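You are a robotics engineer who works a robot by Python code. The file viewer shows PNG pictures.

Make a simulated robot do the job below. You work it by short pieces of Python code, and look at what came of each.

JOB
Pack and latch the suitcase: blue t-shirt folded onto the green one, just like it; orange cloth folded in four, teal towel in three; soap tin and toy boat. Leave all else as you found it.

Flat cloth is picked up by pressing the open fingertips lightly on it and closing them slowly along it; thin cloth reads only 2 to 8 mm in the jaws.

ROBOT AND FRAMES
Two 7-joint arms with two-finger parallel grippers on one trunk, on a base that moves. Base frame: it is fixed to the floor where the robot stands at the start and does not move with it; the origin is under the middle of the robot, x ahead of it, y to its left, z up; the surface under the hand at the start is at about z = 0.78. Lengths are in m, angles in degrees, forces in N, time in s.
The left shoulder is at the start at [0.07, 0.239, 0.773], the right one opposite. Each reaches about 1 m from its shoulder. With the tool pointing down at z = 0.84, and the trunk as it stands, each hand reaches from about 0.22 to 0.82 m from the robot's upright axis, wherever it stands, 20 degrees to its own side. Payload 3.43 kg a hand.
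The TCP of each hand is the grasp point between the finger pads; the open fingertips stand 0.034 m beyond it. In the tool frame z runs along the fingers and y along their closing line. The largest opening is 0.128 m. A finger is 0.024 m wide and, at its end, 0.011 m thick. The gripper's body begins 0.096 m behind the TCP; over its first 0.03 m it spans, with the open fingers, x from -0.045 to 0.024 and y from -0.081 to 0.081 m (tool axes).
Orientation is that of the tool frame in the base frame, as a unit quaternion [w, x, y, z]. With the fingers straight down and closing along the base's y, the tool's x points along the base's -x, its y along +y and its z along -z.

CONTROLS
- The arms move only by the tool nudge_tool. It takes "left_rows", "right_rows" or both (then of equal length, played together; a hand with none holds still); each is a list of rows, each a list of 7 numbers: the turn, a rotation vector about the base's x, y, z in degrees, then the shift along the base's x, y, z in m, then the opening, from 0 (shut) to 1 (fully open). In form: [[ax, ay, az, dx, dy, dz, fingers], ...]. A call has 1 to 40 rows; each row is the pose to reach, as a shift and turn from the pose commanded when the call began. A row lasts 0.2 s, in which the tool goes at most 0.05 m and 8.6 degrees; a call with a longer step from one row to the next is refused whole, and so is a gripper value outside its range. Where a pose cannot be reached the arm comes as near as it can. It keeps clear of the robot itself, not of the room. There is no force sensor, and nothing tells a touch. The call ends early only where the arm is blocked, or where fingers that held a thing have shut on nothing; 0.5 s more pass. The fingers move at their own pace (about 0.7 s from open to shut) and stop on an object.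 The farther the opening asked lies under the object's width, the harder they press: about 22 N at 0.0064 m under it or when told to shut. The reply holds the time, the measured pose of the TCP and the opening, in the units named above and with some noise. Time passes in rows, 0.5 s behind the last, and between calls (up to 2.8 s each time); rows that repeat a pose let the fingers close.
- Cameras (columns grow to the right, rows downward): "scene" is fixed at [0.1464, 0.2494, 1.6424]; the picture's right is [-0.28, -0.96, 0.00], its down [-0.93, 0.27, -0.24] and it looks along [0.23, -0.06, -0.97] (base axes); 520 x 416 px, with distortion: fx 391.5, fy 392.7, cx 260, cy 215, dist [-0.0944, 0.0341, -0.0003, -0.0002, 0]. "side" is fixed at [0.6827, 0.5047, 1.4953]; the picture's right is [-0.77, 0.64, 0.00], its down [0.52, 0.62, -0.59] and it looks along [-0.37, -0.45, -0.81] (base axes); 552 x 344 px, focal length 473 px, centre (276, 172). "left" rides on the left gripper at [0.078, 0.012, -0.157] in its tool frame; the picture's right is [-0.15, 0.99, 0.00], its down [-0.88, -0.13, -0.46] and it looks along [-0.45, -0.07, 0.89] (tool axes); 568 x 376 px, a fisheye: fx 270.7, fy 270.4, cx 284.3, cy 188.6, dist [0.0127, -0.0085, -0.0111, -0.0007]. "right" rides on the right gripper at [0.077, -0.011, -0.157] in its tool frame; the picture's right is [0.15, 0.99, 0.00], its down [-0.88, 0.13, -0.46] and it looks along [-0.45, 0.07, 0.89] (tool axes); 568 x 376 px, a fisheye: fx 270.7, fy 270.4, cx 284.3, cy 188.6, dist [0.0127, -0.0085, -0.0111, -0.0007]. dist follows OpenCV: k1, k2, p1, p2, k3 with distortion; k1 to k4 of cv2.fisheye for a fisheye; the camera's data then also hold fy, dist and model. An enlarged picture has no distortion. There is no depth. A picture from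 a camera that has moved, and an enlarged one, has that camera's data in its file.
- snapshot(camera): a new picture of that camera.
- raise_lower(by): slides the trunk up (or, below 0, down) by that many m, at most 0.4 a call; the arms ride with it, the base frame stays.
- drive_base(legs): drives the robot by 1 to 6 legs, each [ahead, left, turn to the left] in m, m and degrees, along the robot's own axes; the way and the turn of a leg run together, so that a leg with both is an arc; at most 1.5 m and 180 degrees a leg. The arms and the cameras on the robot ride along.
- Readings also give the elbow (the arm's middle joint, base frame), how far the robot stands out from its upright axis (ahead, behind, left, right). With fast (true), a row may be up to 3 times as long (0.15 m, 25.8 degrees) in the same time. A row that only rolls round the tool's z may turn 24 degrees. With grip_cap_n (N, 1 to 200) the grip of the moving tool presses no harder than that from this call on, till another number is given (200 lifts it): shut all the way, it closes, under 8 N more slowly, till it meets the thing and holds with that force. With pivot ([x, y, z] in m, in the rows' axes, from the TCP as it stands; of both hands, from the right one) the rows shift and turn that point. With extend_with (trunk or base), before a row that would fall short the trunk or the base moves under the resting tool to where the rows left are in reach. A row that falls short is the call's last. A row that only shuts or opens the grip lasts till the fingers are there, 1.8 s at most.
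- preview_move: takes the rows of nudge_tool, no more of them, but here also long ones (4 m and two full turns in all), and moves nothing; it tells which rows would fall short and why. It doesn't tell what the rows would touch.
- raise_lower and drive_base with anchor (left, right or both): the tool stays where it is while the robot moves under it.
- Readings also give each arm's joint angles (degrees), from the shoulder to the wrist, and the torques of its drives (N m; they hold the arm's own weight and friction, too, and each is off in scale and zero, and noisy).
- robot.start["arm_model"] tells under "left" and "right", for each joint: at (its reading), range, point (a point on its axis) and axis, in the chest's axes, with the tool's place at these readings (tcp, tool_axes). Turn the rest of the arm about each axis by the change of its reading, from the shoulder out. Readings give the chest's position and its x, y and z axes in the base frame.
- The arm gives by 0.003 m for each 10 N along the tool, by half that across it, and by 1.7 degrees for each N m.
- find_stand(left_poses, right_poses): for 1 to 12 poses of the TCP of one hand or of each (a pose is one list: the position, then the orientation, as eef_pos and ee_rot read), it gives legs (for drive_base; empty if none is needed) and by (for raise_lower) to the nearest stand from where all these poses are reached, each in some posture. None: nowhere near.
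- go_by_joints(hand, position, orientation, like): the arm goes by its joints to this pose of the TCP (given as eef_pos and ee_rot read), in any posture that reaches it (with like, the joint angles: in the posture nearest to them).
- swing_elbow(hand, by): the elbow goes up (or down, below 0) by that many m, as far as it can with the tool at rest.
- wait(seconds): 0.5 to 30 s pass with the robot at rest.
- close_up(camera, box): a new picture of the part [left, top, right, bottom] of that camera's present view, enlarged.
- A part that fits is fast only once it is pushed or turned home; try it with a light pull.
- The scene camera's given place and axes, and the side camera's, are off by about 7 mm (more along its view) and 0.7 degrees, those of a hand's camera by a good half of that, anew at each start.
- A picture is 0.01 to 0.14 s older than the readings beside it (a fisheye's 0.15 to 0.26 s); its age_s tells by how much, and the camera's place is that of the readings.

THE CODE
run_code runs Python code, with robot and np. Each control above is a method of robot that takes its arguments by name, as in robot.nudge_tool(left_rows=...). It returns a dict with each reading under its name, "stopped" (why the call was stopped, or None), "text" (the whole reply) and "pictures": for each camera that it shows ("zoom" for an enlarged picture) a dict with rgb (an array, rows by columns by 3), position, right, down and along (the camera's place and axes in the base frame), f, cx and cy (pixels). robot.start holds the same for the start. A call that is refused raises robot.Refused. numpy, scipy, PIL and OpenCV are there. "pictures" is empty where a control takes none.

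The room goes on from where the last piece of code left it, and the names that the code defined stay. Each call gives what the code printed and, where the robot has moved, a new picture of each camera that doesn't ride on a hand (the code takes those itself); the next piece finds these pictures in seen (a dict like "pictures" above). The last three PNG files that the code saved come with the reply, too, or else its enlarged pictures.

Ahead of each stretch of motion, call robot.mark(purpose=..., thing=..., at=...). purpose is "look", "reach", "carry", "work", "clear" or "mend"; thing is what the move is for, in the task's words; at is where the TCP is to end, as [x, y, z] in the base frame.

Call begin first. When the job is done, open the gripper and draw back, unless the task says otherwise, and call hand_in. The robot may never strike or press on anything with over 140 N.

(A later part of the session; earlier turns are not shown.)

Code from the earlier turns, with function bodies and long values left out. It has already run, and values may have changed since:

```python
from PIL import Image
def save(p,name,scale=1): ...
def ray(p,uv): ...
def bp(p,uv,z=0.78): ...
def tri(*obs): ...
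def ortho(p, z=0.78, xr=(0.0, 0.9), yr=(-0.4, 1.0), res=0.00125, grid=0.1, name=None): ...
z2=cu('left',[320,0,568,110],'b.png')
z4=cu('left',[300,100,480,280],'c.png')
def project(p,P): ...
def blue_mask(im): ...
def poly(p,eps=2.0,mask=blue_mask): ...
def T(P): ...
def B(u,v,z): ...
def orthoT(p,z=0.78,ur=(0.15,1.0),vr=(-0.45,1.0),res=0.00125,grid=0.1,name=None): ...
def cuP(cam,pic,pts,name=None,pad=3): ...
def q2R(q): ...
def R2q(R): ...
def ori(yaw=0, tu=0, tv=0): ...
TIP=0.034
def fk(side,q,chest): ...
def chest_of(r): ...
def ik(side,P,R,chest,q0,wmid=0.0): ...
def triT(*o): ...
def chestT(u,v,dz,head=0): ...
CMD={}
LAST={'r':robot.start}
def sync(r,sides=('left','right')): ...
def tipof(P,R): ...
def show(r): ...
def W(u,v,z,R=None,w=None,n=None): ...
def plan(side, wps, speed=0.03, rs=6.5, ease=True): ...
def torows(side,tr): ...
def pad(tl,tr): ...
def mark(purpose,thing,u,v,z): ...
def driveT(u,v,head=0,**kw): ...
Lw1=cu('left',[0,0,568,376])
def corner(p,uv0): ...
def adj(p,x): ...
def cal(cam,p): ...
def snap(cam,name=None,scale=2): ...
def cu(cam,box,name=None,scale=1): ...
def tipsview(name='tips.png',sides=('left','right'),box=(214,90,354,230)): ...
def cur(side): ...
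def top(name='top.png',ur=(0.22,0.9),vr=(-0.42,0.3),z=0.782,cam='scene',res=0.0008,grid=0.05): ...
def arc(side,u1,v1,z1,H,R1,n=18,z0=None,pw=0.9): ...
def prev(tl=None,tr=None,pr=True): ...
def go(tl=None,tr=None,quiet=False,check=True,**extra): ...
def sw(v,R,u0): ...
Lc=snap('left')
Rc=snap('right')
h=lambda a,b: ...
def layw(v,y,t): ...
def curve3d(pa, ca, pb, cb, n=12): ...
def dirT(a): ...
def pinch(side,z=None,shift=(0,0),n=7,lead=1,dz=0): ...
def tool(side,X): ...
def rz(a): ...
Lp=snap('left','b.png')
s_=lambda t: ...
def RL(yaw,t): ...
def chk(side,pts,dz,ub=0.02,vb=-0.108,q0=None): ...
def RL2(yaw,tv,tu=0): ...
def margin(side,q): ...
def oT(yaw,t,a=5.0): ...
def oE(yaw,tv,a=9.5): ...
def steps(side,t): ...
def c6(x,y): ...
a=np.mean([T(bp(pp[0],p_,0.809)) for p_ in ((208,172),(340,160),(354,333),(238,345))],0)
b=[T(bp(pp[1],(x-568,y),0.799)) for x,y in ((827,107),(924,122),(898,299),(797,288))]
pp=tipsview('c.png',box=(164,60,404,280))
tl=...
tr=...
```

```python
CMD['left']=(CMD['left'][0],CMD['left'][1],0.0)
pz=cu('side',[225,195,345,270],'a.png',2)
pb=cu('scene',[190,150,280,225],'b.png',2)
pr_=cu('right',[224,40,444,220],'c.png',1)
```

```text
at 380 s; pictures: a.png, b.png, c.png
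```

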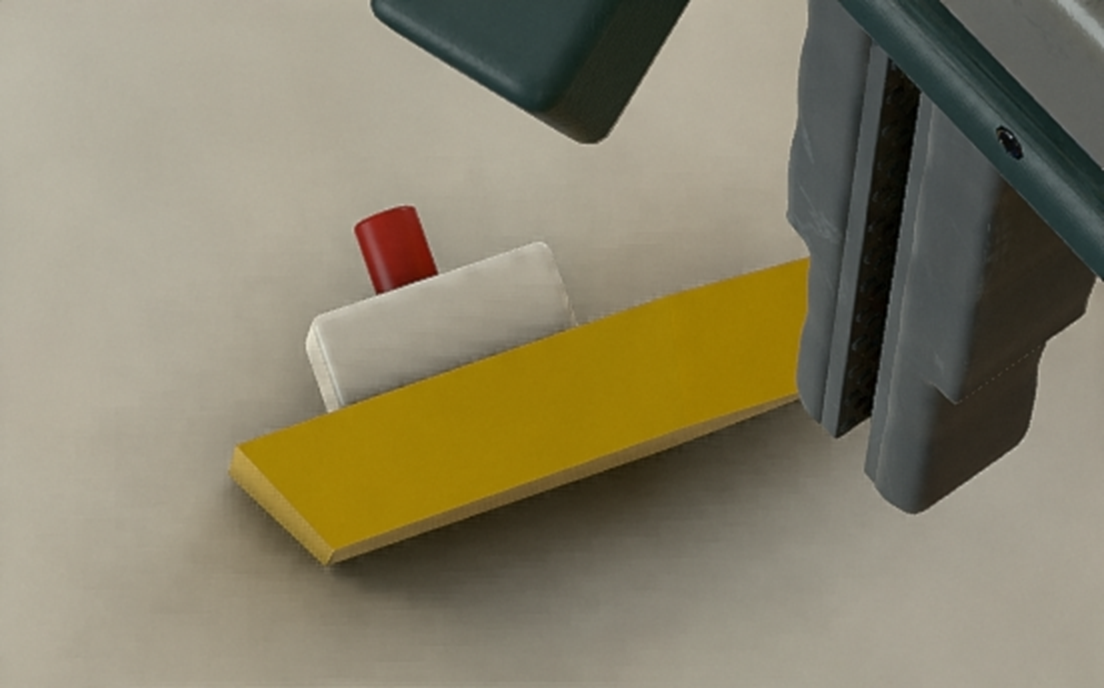

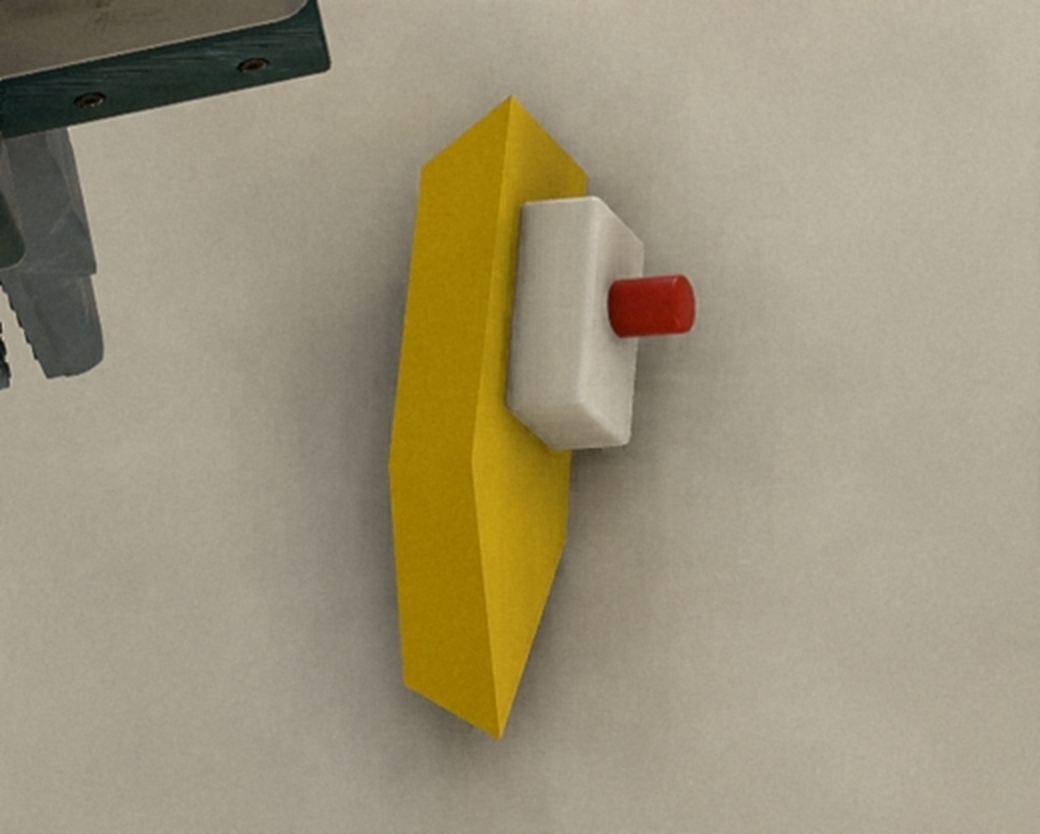

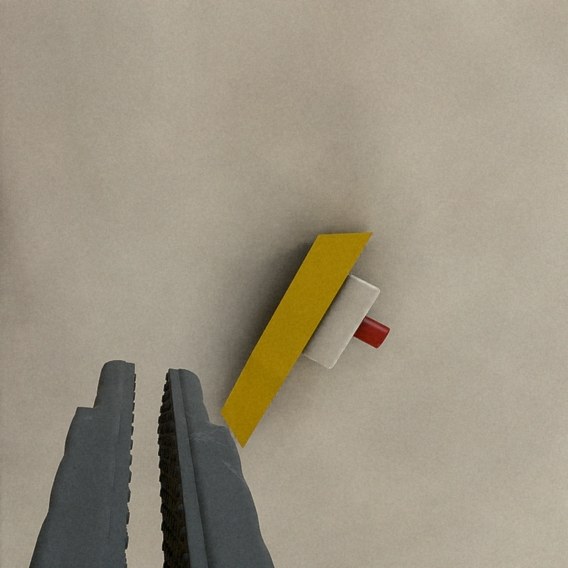

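```python
A1=triT((pz,h(237,446)),(pb,h(511,96)),(pr_,(372,233)));print('stern deck up',A1)
A2=triT((pz,h(333,550)),(pb,h(421,169)),(pr_,(318,235)));print('stern bottom up',A2)
A3=triT((pb,h(499,739)),(pr_,(243,447)));print('bow deck',A3)
A4=triT((pb,h(405,685)),(pr_,(222,412)));print('bow bottom',A4)
A5=triT((pz,h(385,213)),(pb,h(682,304)),(pr_,(385,337)));print('funnel',A5)
A6=triT((pz,h(315,318)),(pb,h(597,198)),(pr_,(378,290)));print('cabin roof aft up',A6)
A7=triT((pz,h(545,243)),(pb,h(581,403)),(pr_,(331,367)));print('cabin roof fwd up',A7)
A8=triT((pz,h(229,472)),(pb,h(587,176)));print('stern deck low',A8)
A9=triT((pz,h(328,566)),(pr_,(318,235)));print('stern bottom low?',A9)
n=np.cross(A3[0]-A1[0],A8[0]-A1[0]);n/=np.linalg.norm(n);print('deck normal',n)
for k,A in (('sb',A2),('bb',A4),('funnel',A5),('roof',A6),('roof',A7)): print(k,(A[0]-A1[0])@n)
```

```text
stern deck up (array([0.5273, 0.0576, 0.8136]), [0.0016, 0.0005, 0.0017])
stern bottom up (array([0.529, 0.079, 0.8  ]), [0.0014, 0.0004, 0.0017])
bow deck (array([0.4185, 0.1285, 0.7973]), [0.0004, 0.0004])
bow bottom (array([0.4401, 0.1377, 0.7898]), [0.0006, 0.0006])
funnel (array([0.4727, 0.0508, 0.8086]), [0.0021, 0.0006, 0.0026])
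cabin roof aft up (array([0.4994, 0.0546, 0.8132]), [0.0018, 0.0005, 0.0019])
cabin roof fwd up (array([0.4642, 0.0801, 0.8138]), [0.0018, 0.0002, 0.002])
stern deck low (array([0.5168, 0.0478, 0.7773]), [0.0005, 0.0005])
stern bottom low? (array([0.5301, 0.079 , 0.798 ]), [0.0011, 0.0011])
deck normal [-0.54640227 -0.75527134  0.3619527 ]
sb -0.022014247304674564
bb -0.0214654306688936
funnel 0.03315964566789281
roof 0.017365656330007154
roof 0.017556768690889797
at 380 s; pictures: none, as the robot has not moved
```

```python
mark('carry','soap tin',0.63,0.607,0.805)
tl=plan('left',[W(0.60,0.585,0.915,ori(-86),n=7),W(0.628,0.607,0.85,ori(-90),n=3),W(0.628,0.607,0.805,n=4)])
r=go(tl,None,grip_cap_n=15)
pl=snap('left','a.png')
```

```text
left tip [0.6279 0.6078 0.8058] err mm [-0.1  0.8  0.8] deg 0.1 w 0.0576 q [98.5, 31.3, -111.5, 105.3, 92.4, -71.5, -17.2] tq [24.24, -2.16, 9.82, -0.55, 0.08, 0.25, 0.1]
right tip [0.5046 0.1699 0.9088] err mm [0.2 0.8 0.3] deg 0.3 w 0.0 q [102.2, 61.0, -97.4, 129.2, 96.7, -88.6, -93.0] tq [17.2, -3.86, 8.65, -0.74, -0.05, 0.06, -0.2]
base [0.041 0.474] -0.3 chest z 1.138 t 383.0
at 383 s; pictures: scene, side, a.png
```

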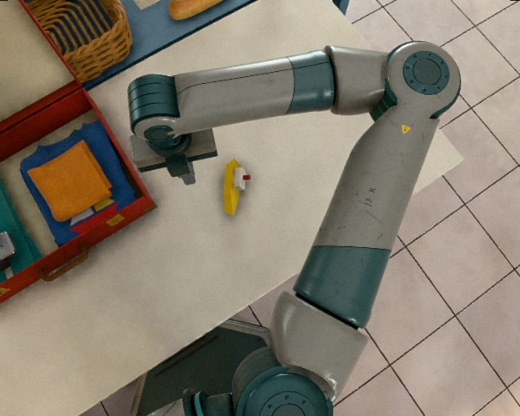

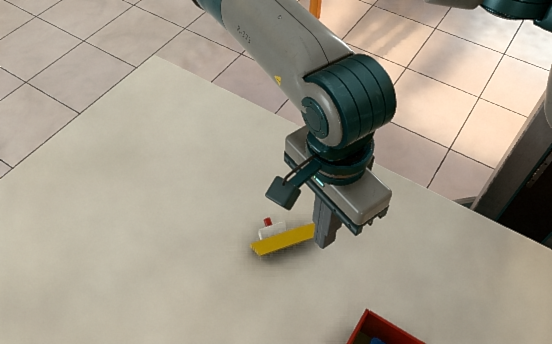

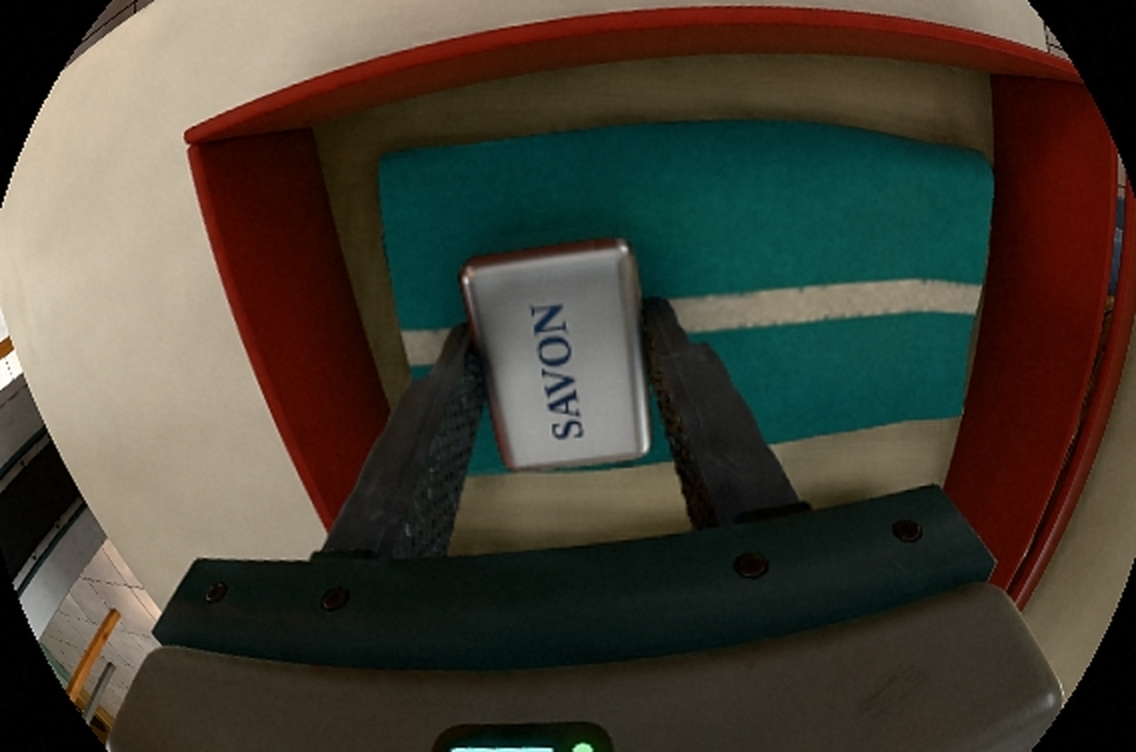

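```python
save(z2,'a.png',2);save(Lw1,'b.png',2);save(z4,'c.png',1)
```

```text
at 383 s; pictures: a.png, b.png, c.png
```

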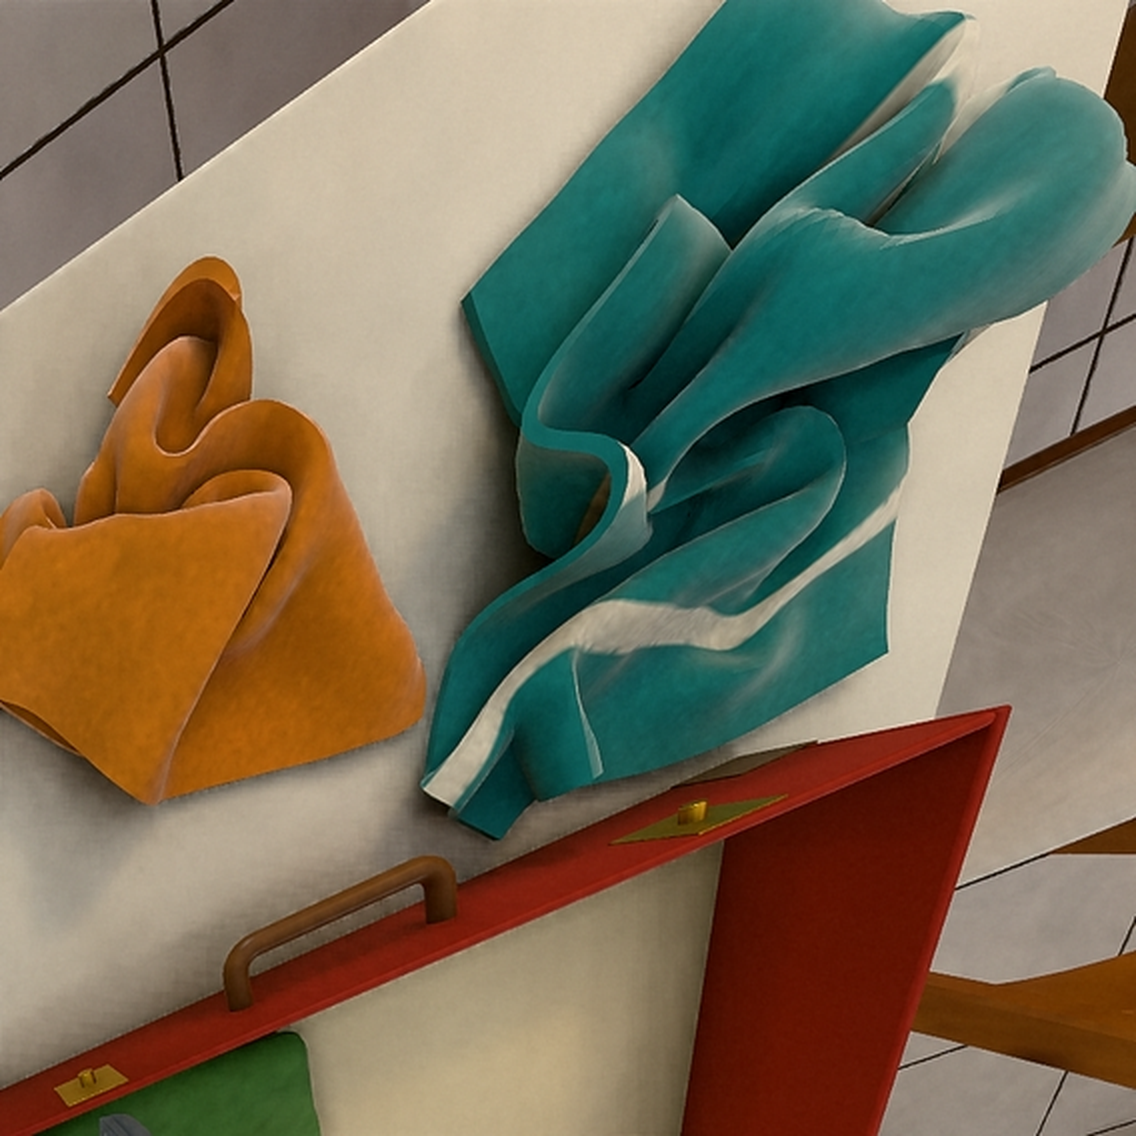

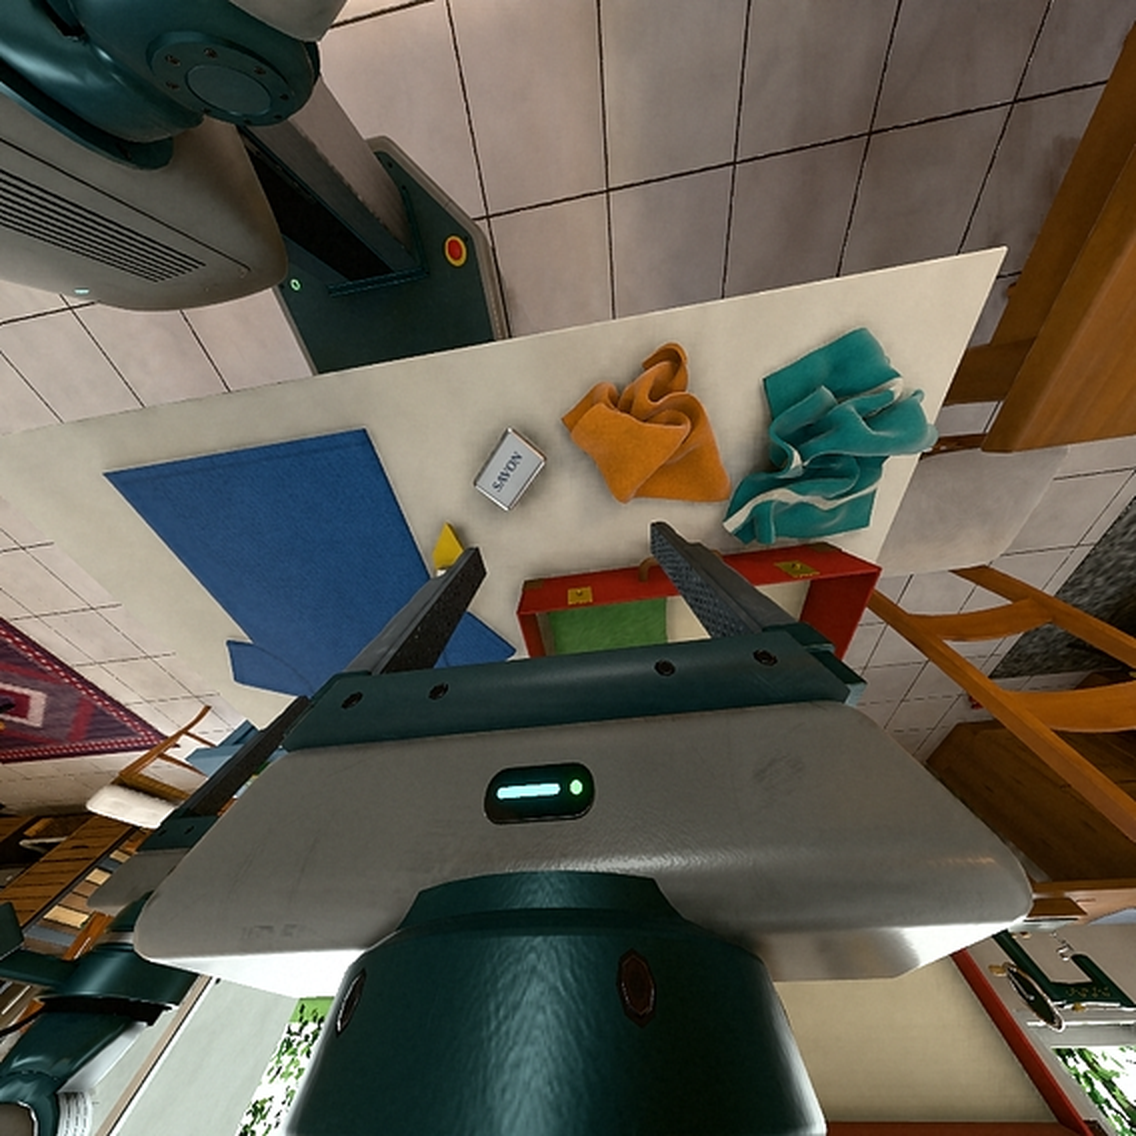

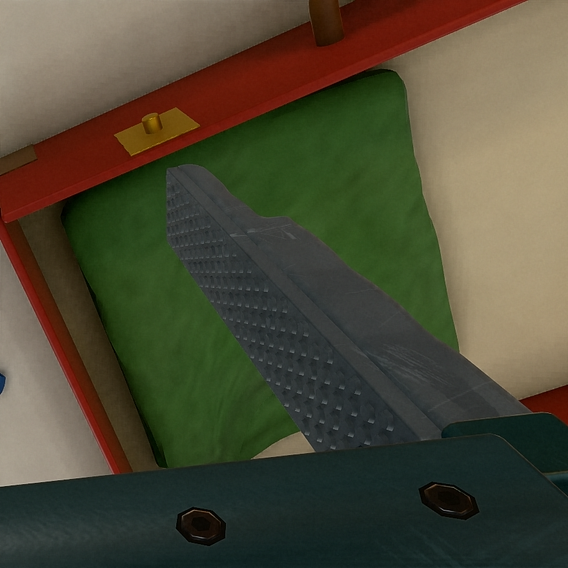

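```python
save(Lc,'a.png',2);save(Rc,'b.png',2);save(Lp,'c.png',2)
```

```text
at 383 s; pictures: a.png, b.png, c.png
```

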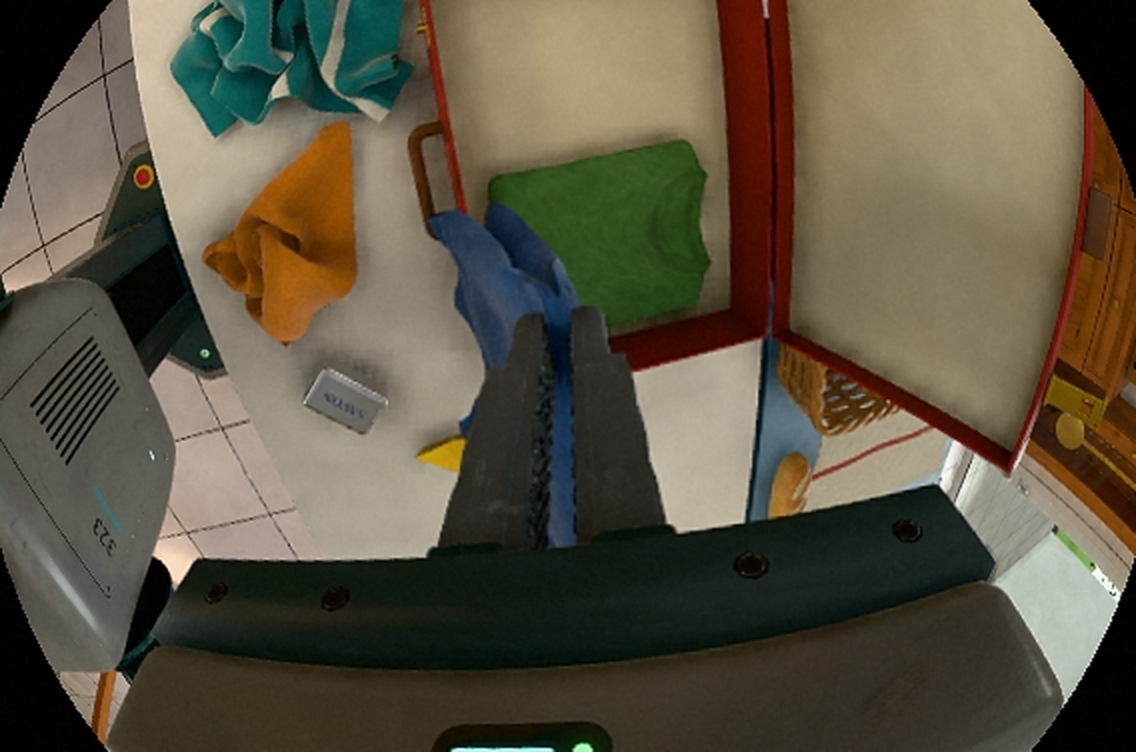

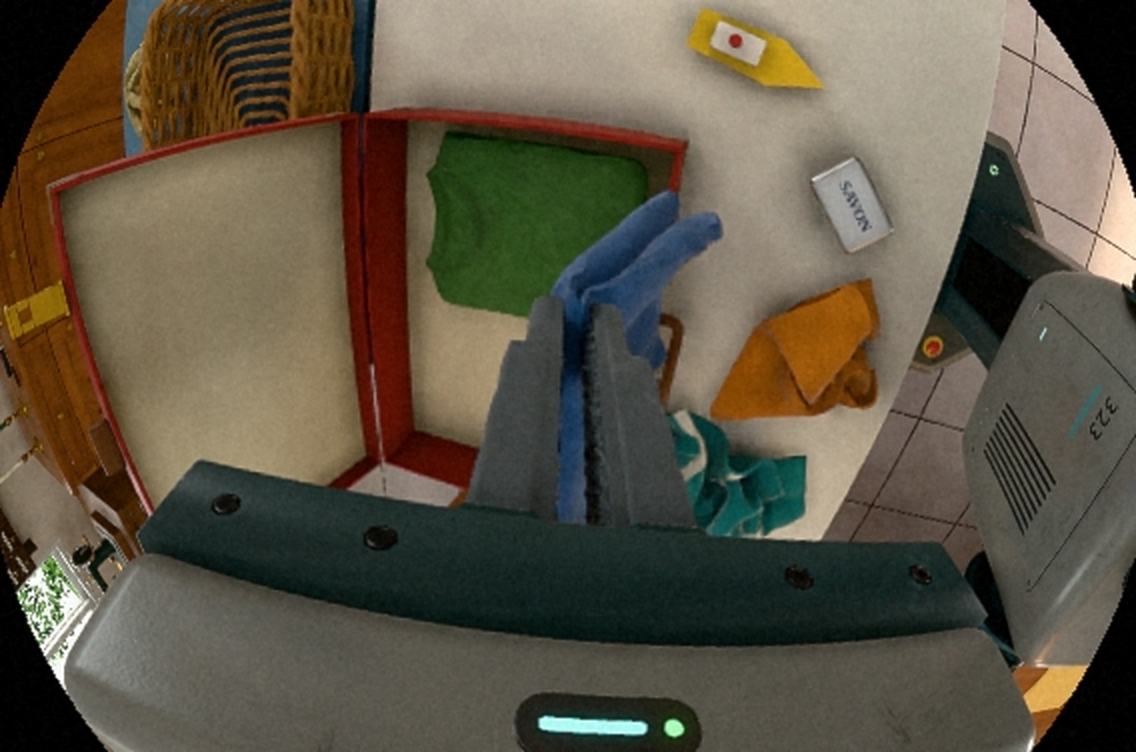

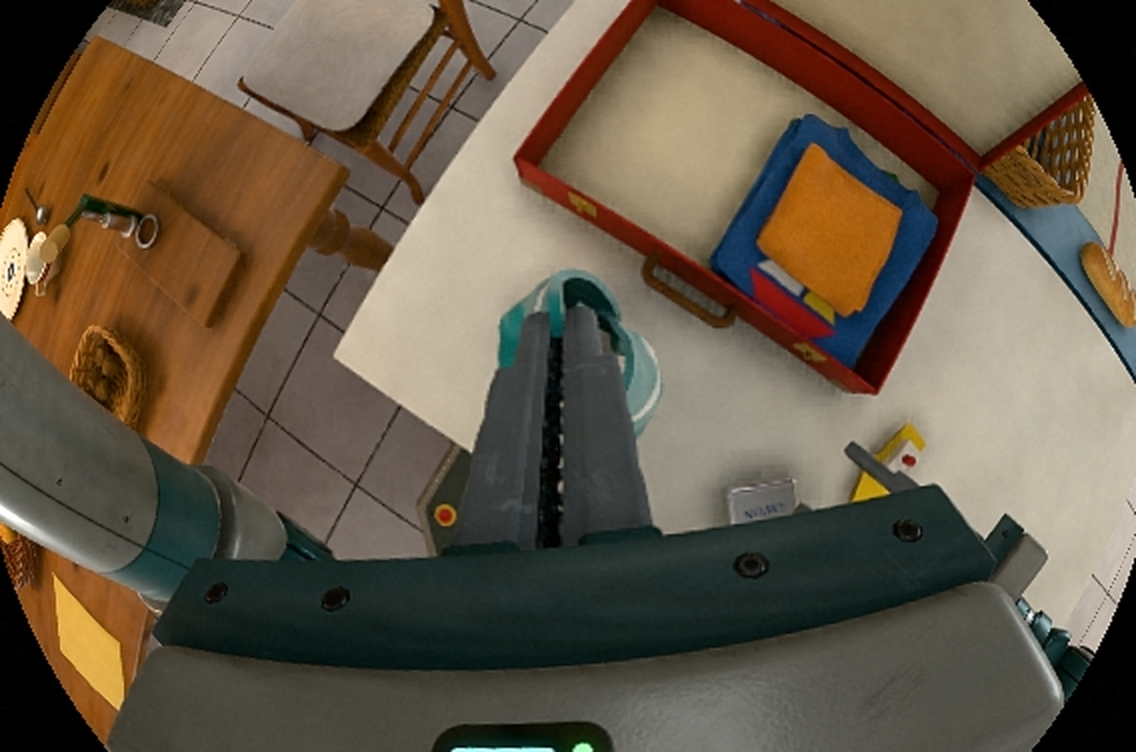

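```python
Rpark=ori(-90,0,-42)
q=LAST['r']['left_joint angles']
q,e=ik('left',B(0.67,0.77,1.10)-TIP*Rpark.apply([0,0,1]),Rpark,chest_of(LAST['r']),q,wmid=1);print(q,e,[T(x) for x in fk('left',q,chest_of(LAST['r']))[2]])
Rb=rz(143.8)*ori(0,12,0);print(T(Rb.apply([0,0,1])),T(Rb.apply([0,1,0])))
```

```text
[116.6  60.9 -93.8 126.7  73.4 -81.  -22.1] 0.0 [array([0.1175, 0.6326, 1.1387]), array([0.1181, 0.7087, 1.1389]), array([0.175 , 0.8205, 1.1671]), array([0.3339, 1.0652, 1.2438]), array([0.4023, 0.9797, 1.2702]), array([0.4896, 0.7704, 1.3005]), array([0.5264, 0.7704, 1.2596])]
[-0.1228 -0.1678 -0.9781] [-0.5777 -0.7893  0.2079]
at 383 s; pictures: none, as the robot has not moved
```

```python
mark('clear','soap tin',0.67,0.77,1.10)
tl=plan('left',[W(0.628,0.607,0.8035,n=1),W(0.628,0.607,0.8035,w=0.074,n=1),W(0.628,0.607,0.806,n=1),W(0.628,0.61,0.90,n=4)])
r=go(tl,None,quiet=True)
mark('mend','toy boat',0.4622,0.1066,0.787)
tl=plan('left',[W(0.645,0.69,1.0,ori(-90,0,-18),n=5),W(0.67,0.77,1.10,Rpark,w=0.05,n=6)])
tr=plan('right',[W(0.478,0.125,0.875,rz(147)*ori(0,9,0),w=0.043,n=6),W(0.467,0.113,0.826,Rb,n=5)])
r=go(tl,tr)
pr_=cu('right',[184,60,384,260],'a.png',1);pl=snap('left','b.png')
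```

```text
left tip [0.6698 0.7717 1.0999] err mm [-0.1  1.7 -0.1] deg 0.2 w 0.0498 q [125.2, 60.2, -104.1, 126.9, 74.7, -76.5, -20.5] tq [16.44, -8.83, 9.58, -3.75, -0.69, 0.21, 0.11]
right tip [0.4668 0.1139 0.8262] err mm [-0.1  0.8  0.2] deg 0.2 w 0.0432 q [94.8, 62.1, -104.4, 129.4, 87.9, -92.3, -77.1] tq [16.32, -2.25, 8.13, 1.59, 0.06, -0.2, -0.2]
base [0.041 0.474] -0.3 chest z 1.1381 t 388.0
at 388 s; pictures: scene, side, a.png, b.png
```

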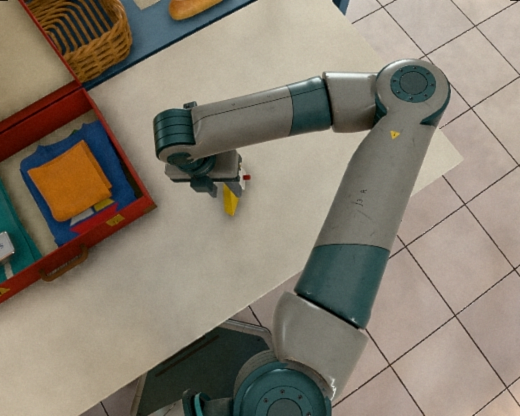

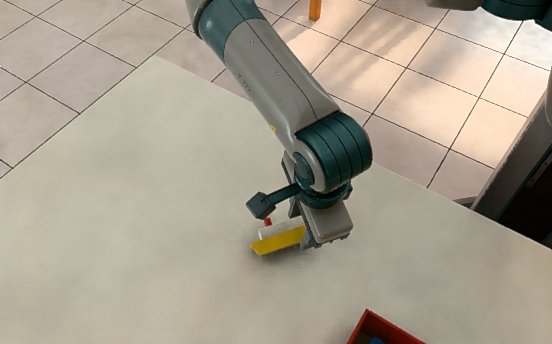

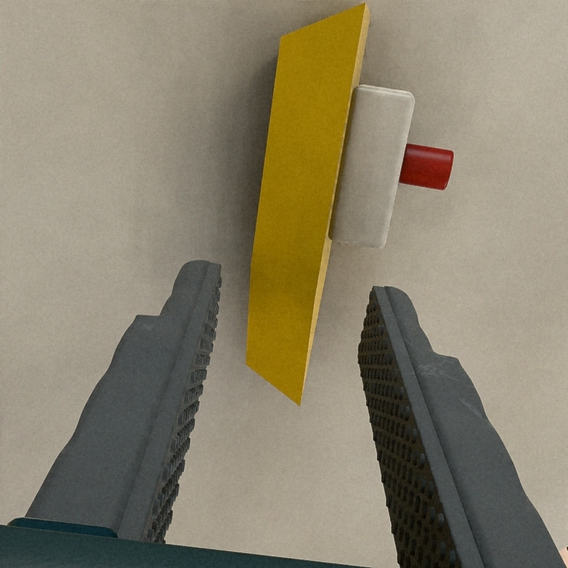

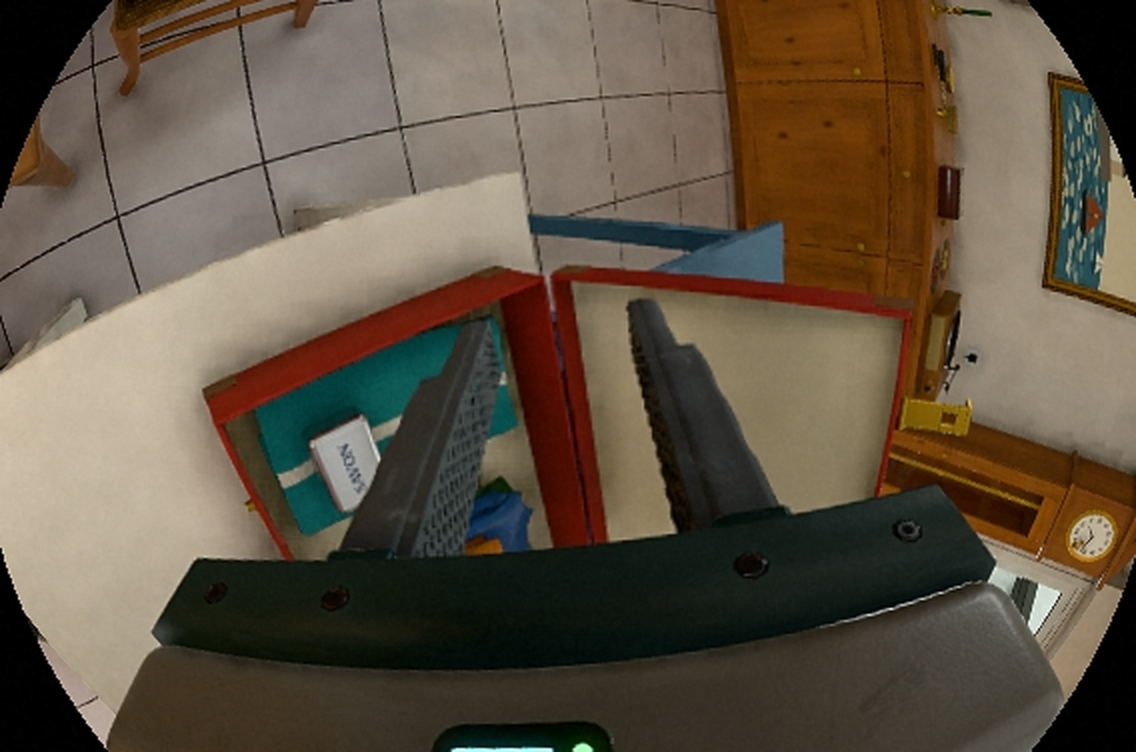

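```python
Pt=B(0.4622,0.1066,0.787)
for nm,px,z in (('cabin fwd roof up',(384,246),0.8138),('cabin fwd deck up',(331,238),0.808),('bow deck',(301,406),0.7973),('bow bottom',(247,364),0.790),('chine',(251,250),0.80)):
    X=bp(pr_,px,z);print(nm,T(X),(Rb.inv().apply(X-Pt)*1000).round(1))
```

```text
cabin fwd roof up [0.4654 0.0779 0.8138] [ 19.6  26.4 -21.8]
cabin fwd deck up [0.4742 0.0909 0.808 ] [ 18.9   9.9 -19.4]
bow deck [0.417  0.128  0.7973] [-49.1  11.4  -8.1]
bow bottom [0.4399 0.1374 0.79  ] [-36.1 -10.8  -5.4]
chine [0.481  0.1147 0.8   ] [ 10.4 -14.5 -16.4]
at 388 s; pictures: none, as the robot has not moved
```

```python
tr=plan('right',[W(0.4627,0.1063,0.787,n=4),W(0.4627,0.1063,0.787,w=0.0,n=1),W(0.4627,0.1063,0.787,n=2)])
r=go(None,tr,grip_cap_n=18)
pr_=cu('right',[184,60,384,260],'a.png',1)
tr=plan('right',[W(0.466,0.111,0.812,n=3)])
r=go(None,tr)
pr_=cu('right',[184,60,384,260],'b.png',1)
```

```text
left tip [0.6698 0.7719 1.0999] err mm [-0.2  1.9 -0.1] deg 0.2 w 0.0498 q [125.2, 60.2, -104.1, 126.9, 74.7, -76.5, -20.4] tq [16.2, -9.01, 9.38, -3.64, -0.58, 0.32, 0.06]
right tip [0.4624 0.108  0.7875] err mm [-0.3  1.8  0.5] deg 0.1 w 0.0213 q [91.6, 62.3, -107.7, 129.0, 82.7, -88.6, -77.0] tq [16.47, -1.67, 8.14, 1.36, 0.01, -0.33, -0.14]
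base [0.041 0.474] -0.3 chest z 1.1384 t 390.4
left tip [0.6697 0.7719 1.0999] err mm [-0.3  1.9 -0.1] deg 0.2 w 0.0498 q [125.2, 60.2, -104.1, 126.9, 74.7, -76.6, -20.4] tq [15.99, -8.92, 9.45, -3.78, -0.56, 0.33, 0.08]
right tip [0.4656 0.1123 0.8124] err mm [-0.5  1.4  0.4] deg 0.2 w 0.0213 q [93.9, 62.1, -105.9, 129.4, 85.9, -90.8, -76.9] tq [17.84, -1.15, 8.51, 1.23, 0.13, -0.32, -0.25]
base [0.041 0.474] -0.3 chest z 1.1384 t 391.5
at 392 s; pictures: scene, side, a.png, b.png
```

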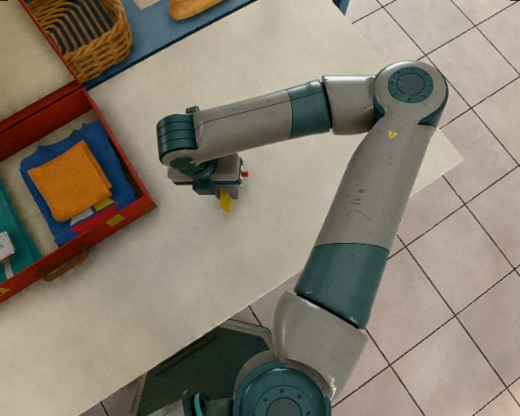

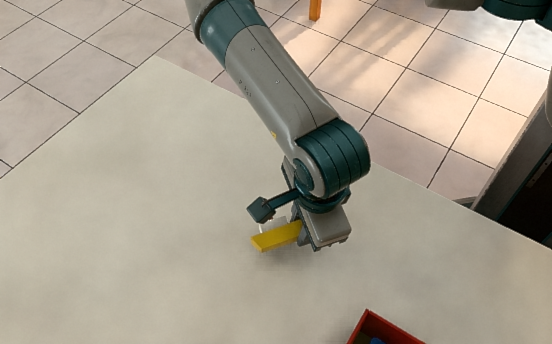

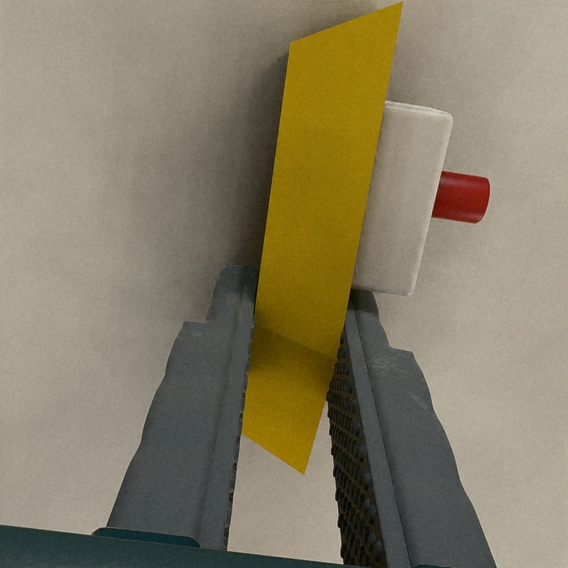

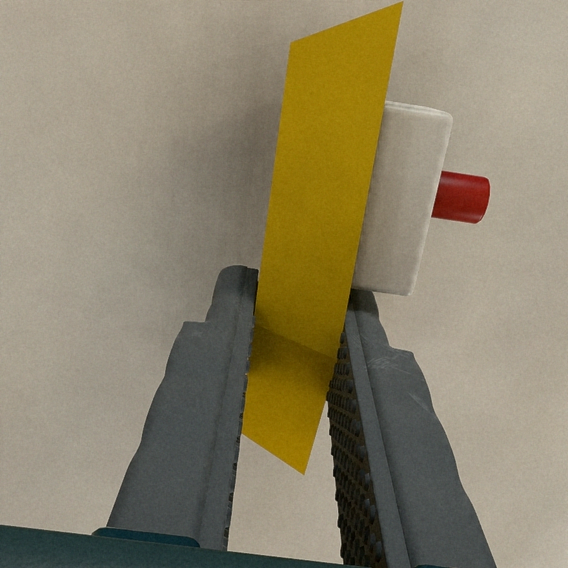

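```python
mark('carry','toy boat',0.745,0.623,0.809)
tr=plan('right',[W(0.49,0.14,0.89,rz(138)*ori(0,9,0),n=4),W(0.60,0.33,0.925,rz(115)*ori(0,3,0),n=7),W(0.73,0.58,0.91,rz(93)*ori(0,2,0),n=8),W(0.745,0.623,0.85,rz(90)*ori(0,6,0),n=4),W(0.745,0.623,0.809,rz(90)*ori(0,9,0),n=4)])
r=go(None,tr)
pr_=snap('right','a.png');pl=cu('left',[90,120,290,300],'b.png',2)
```

```text
27 rows: right hand would fall short: row 24, 25, 26, 27 (row 24: joint 2 at its end (1 is at the shoulder); short by 0.012 m and 1.0 degrees; no clear posture reaches the last pose from here; it does with the base 0.1 m ahead and 0.0 to the left; it does with the tool turned by [9.0, -29.0, 0.0] degrees about the base axes; with extend_with the robot looks for a place from which the rows are in reach)
Traceback (most recent call last):
  File "code136", line 4, in <module>
    r=go(None,tr)
  File "code29", line 15, in go
    prev(tl,tr);raise RuntimeError('not in reach; nothing moved')
                ^^^^^^^^^^^^^^^^^^^^^^^^^^^^^^^^^^^^^^^^^^^^^^^^^
RuntimeError: not in reach; nothing moved
at 392 s; pictures: scene, side
```

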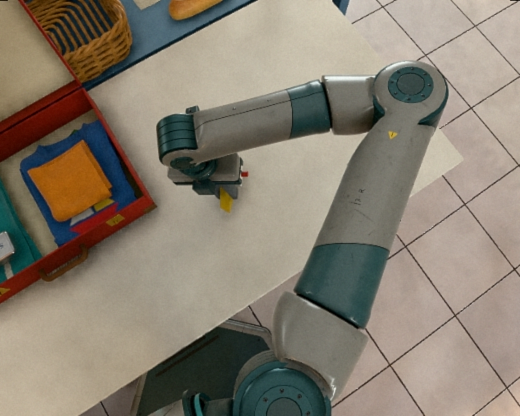

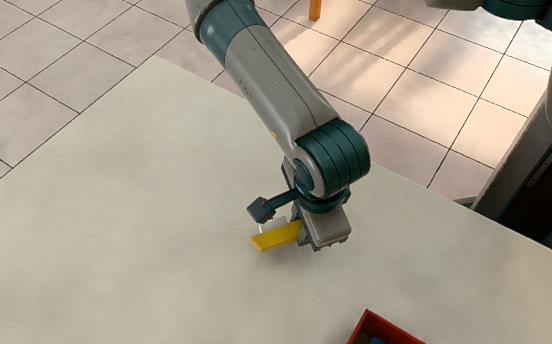

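```python
tr=plan('right',[W(0.49,0.14,0.89,rz(138)*ori(0,9,0),n=4),W(0.60,0.33,0.925,rz(115)*ori(0,3,0),n=7),W(0.72,0.575,0.91,rz(93),n=8)][:2]+[W(0.72,0.575,0.91,ori(93),n=8),W(0.735,0.618,0.85,ori(90),n=4),W(0.735,0.618,0.81,ori(90),n=4)])
r=go(None,tr)
pr_=snap('right','a.png');pl=cu('left',[90,120,290,300],'b.png',2)
```

```text
left tip [0.6698 0.7727 1.0997] err mm [-0.1  2.7 -0.3] deg 0.2 w 0.0498 q [125.3, 60.0, -104.0, 127.1, 74.8, -76.8, -20.2] tq [16.1, -8.56, 9.32, -3.66, -0.67, 0.37, 0.05]
right tip [0.7346 0.6214 0.8111] err mm [-0.2  3.7  1.1] deg 0.6 w 0.0213 q [89.4, -13.5, -101.3, 44.3, 97.6, -82.2, -33.4] tq [28.04, -0.42, 6.28, -0.83, -0.22, 0.21, -0.24]
base [0.041 0.474] -0.3 chest z 1.1379 t 397.3
at 397 s; pictures: scene, side, a.png, b.png
```

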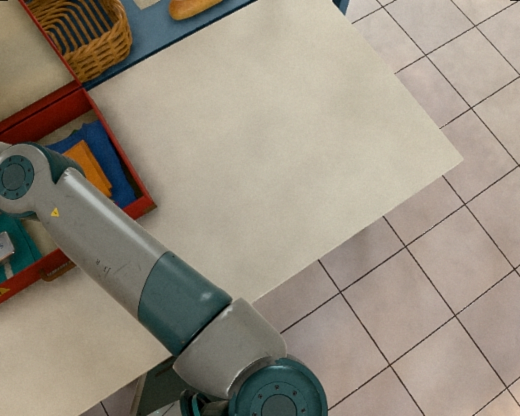

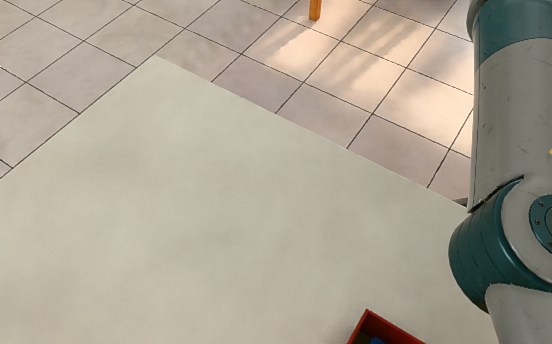

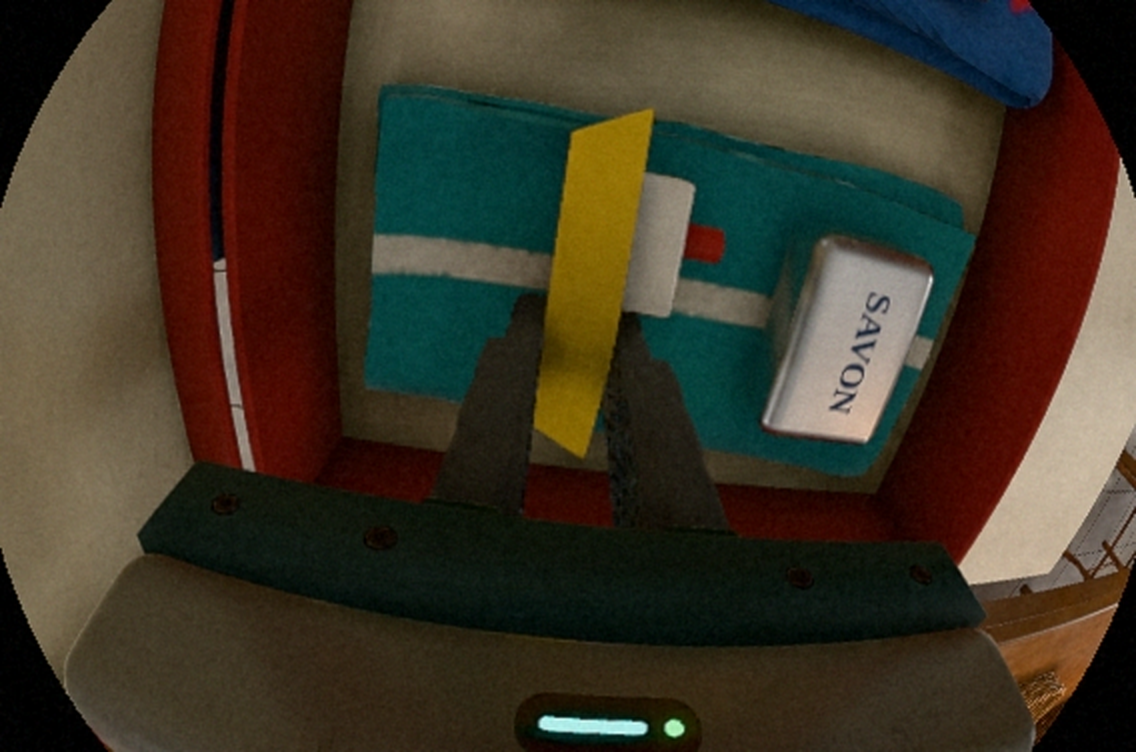

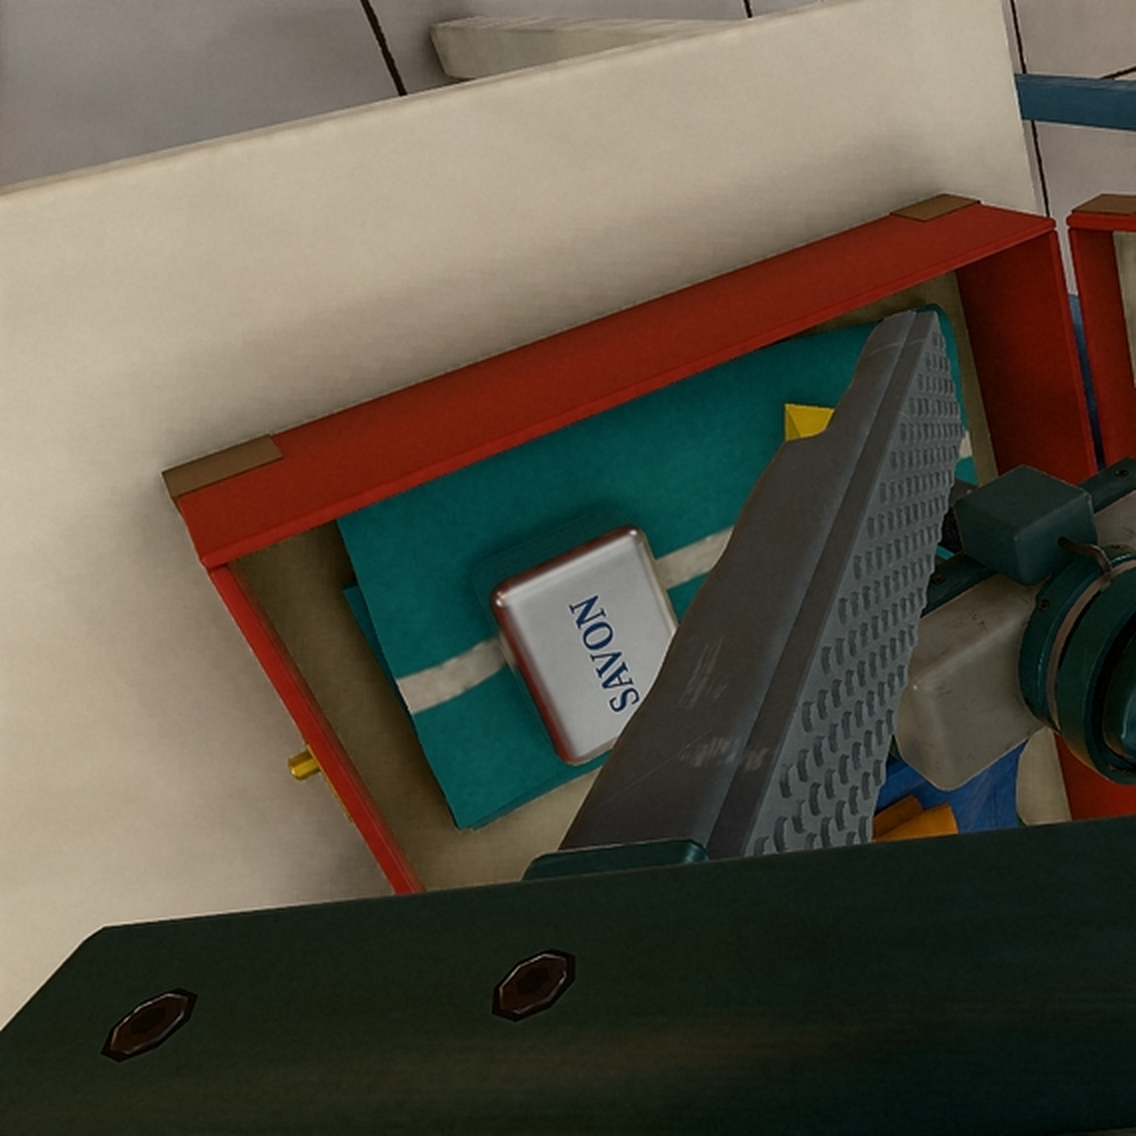

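```python
def crop(p,box,name,s=8):
    im=Image.fromarray(p['rgb'][box[1]:box[3],box[0]:box[2]]).resize(((box[2]-box[0])*s,(box[3]-box[1])*s),Image.BICUBIC);im.save(name)
    return lambda x,y:((x+.5)/s-.5+box[0],(y+.5)/s-.5+box[1])
cl=crop(Lc,(490,80,568,245),'a.png',6);cr=crop(Rc,(0,80,90,250),'b.png',6)
ph=cu('left',[420,140,510,240],'c.png',2)
```

```text
at 397 s; pictures: a.png, b.png, c.png
```

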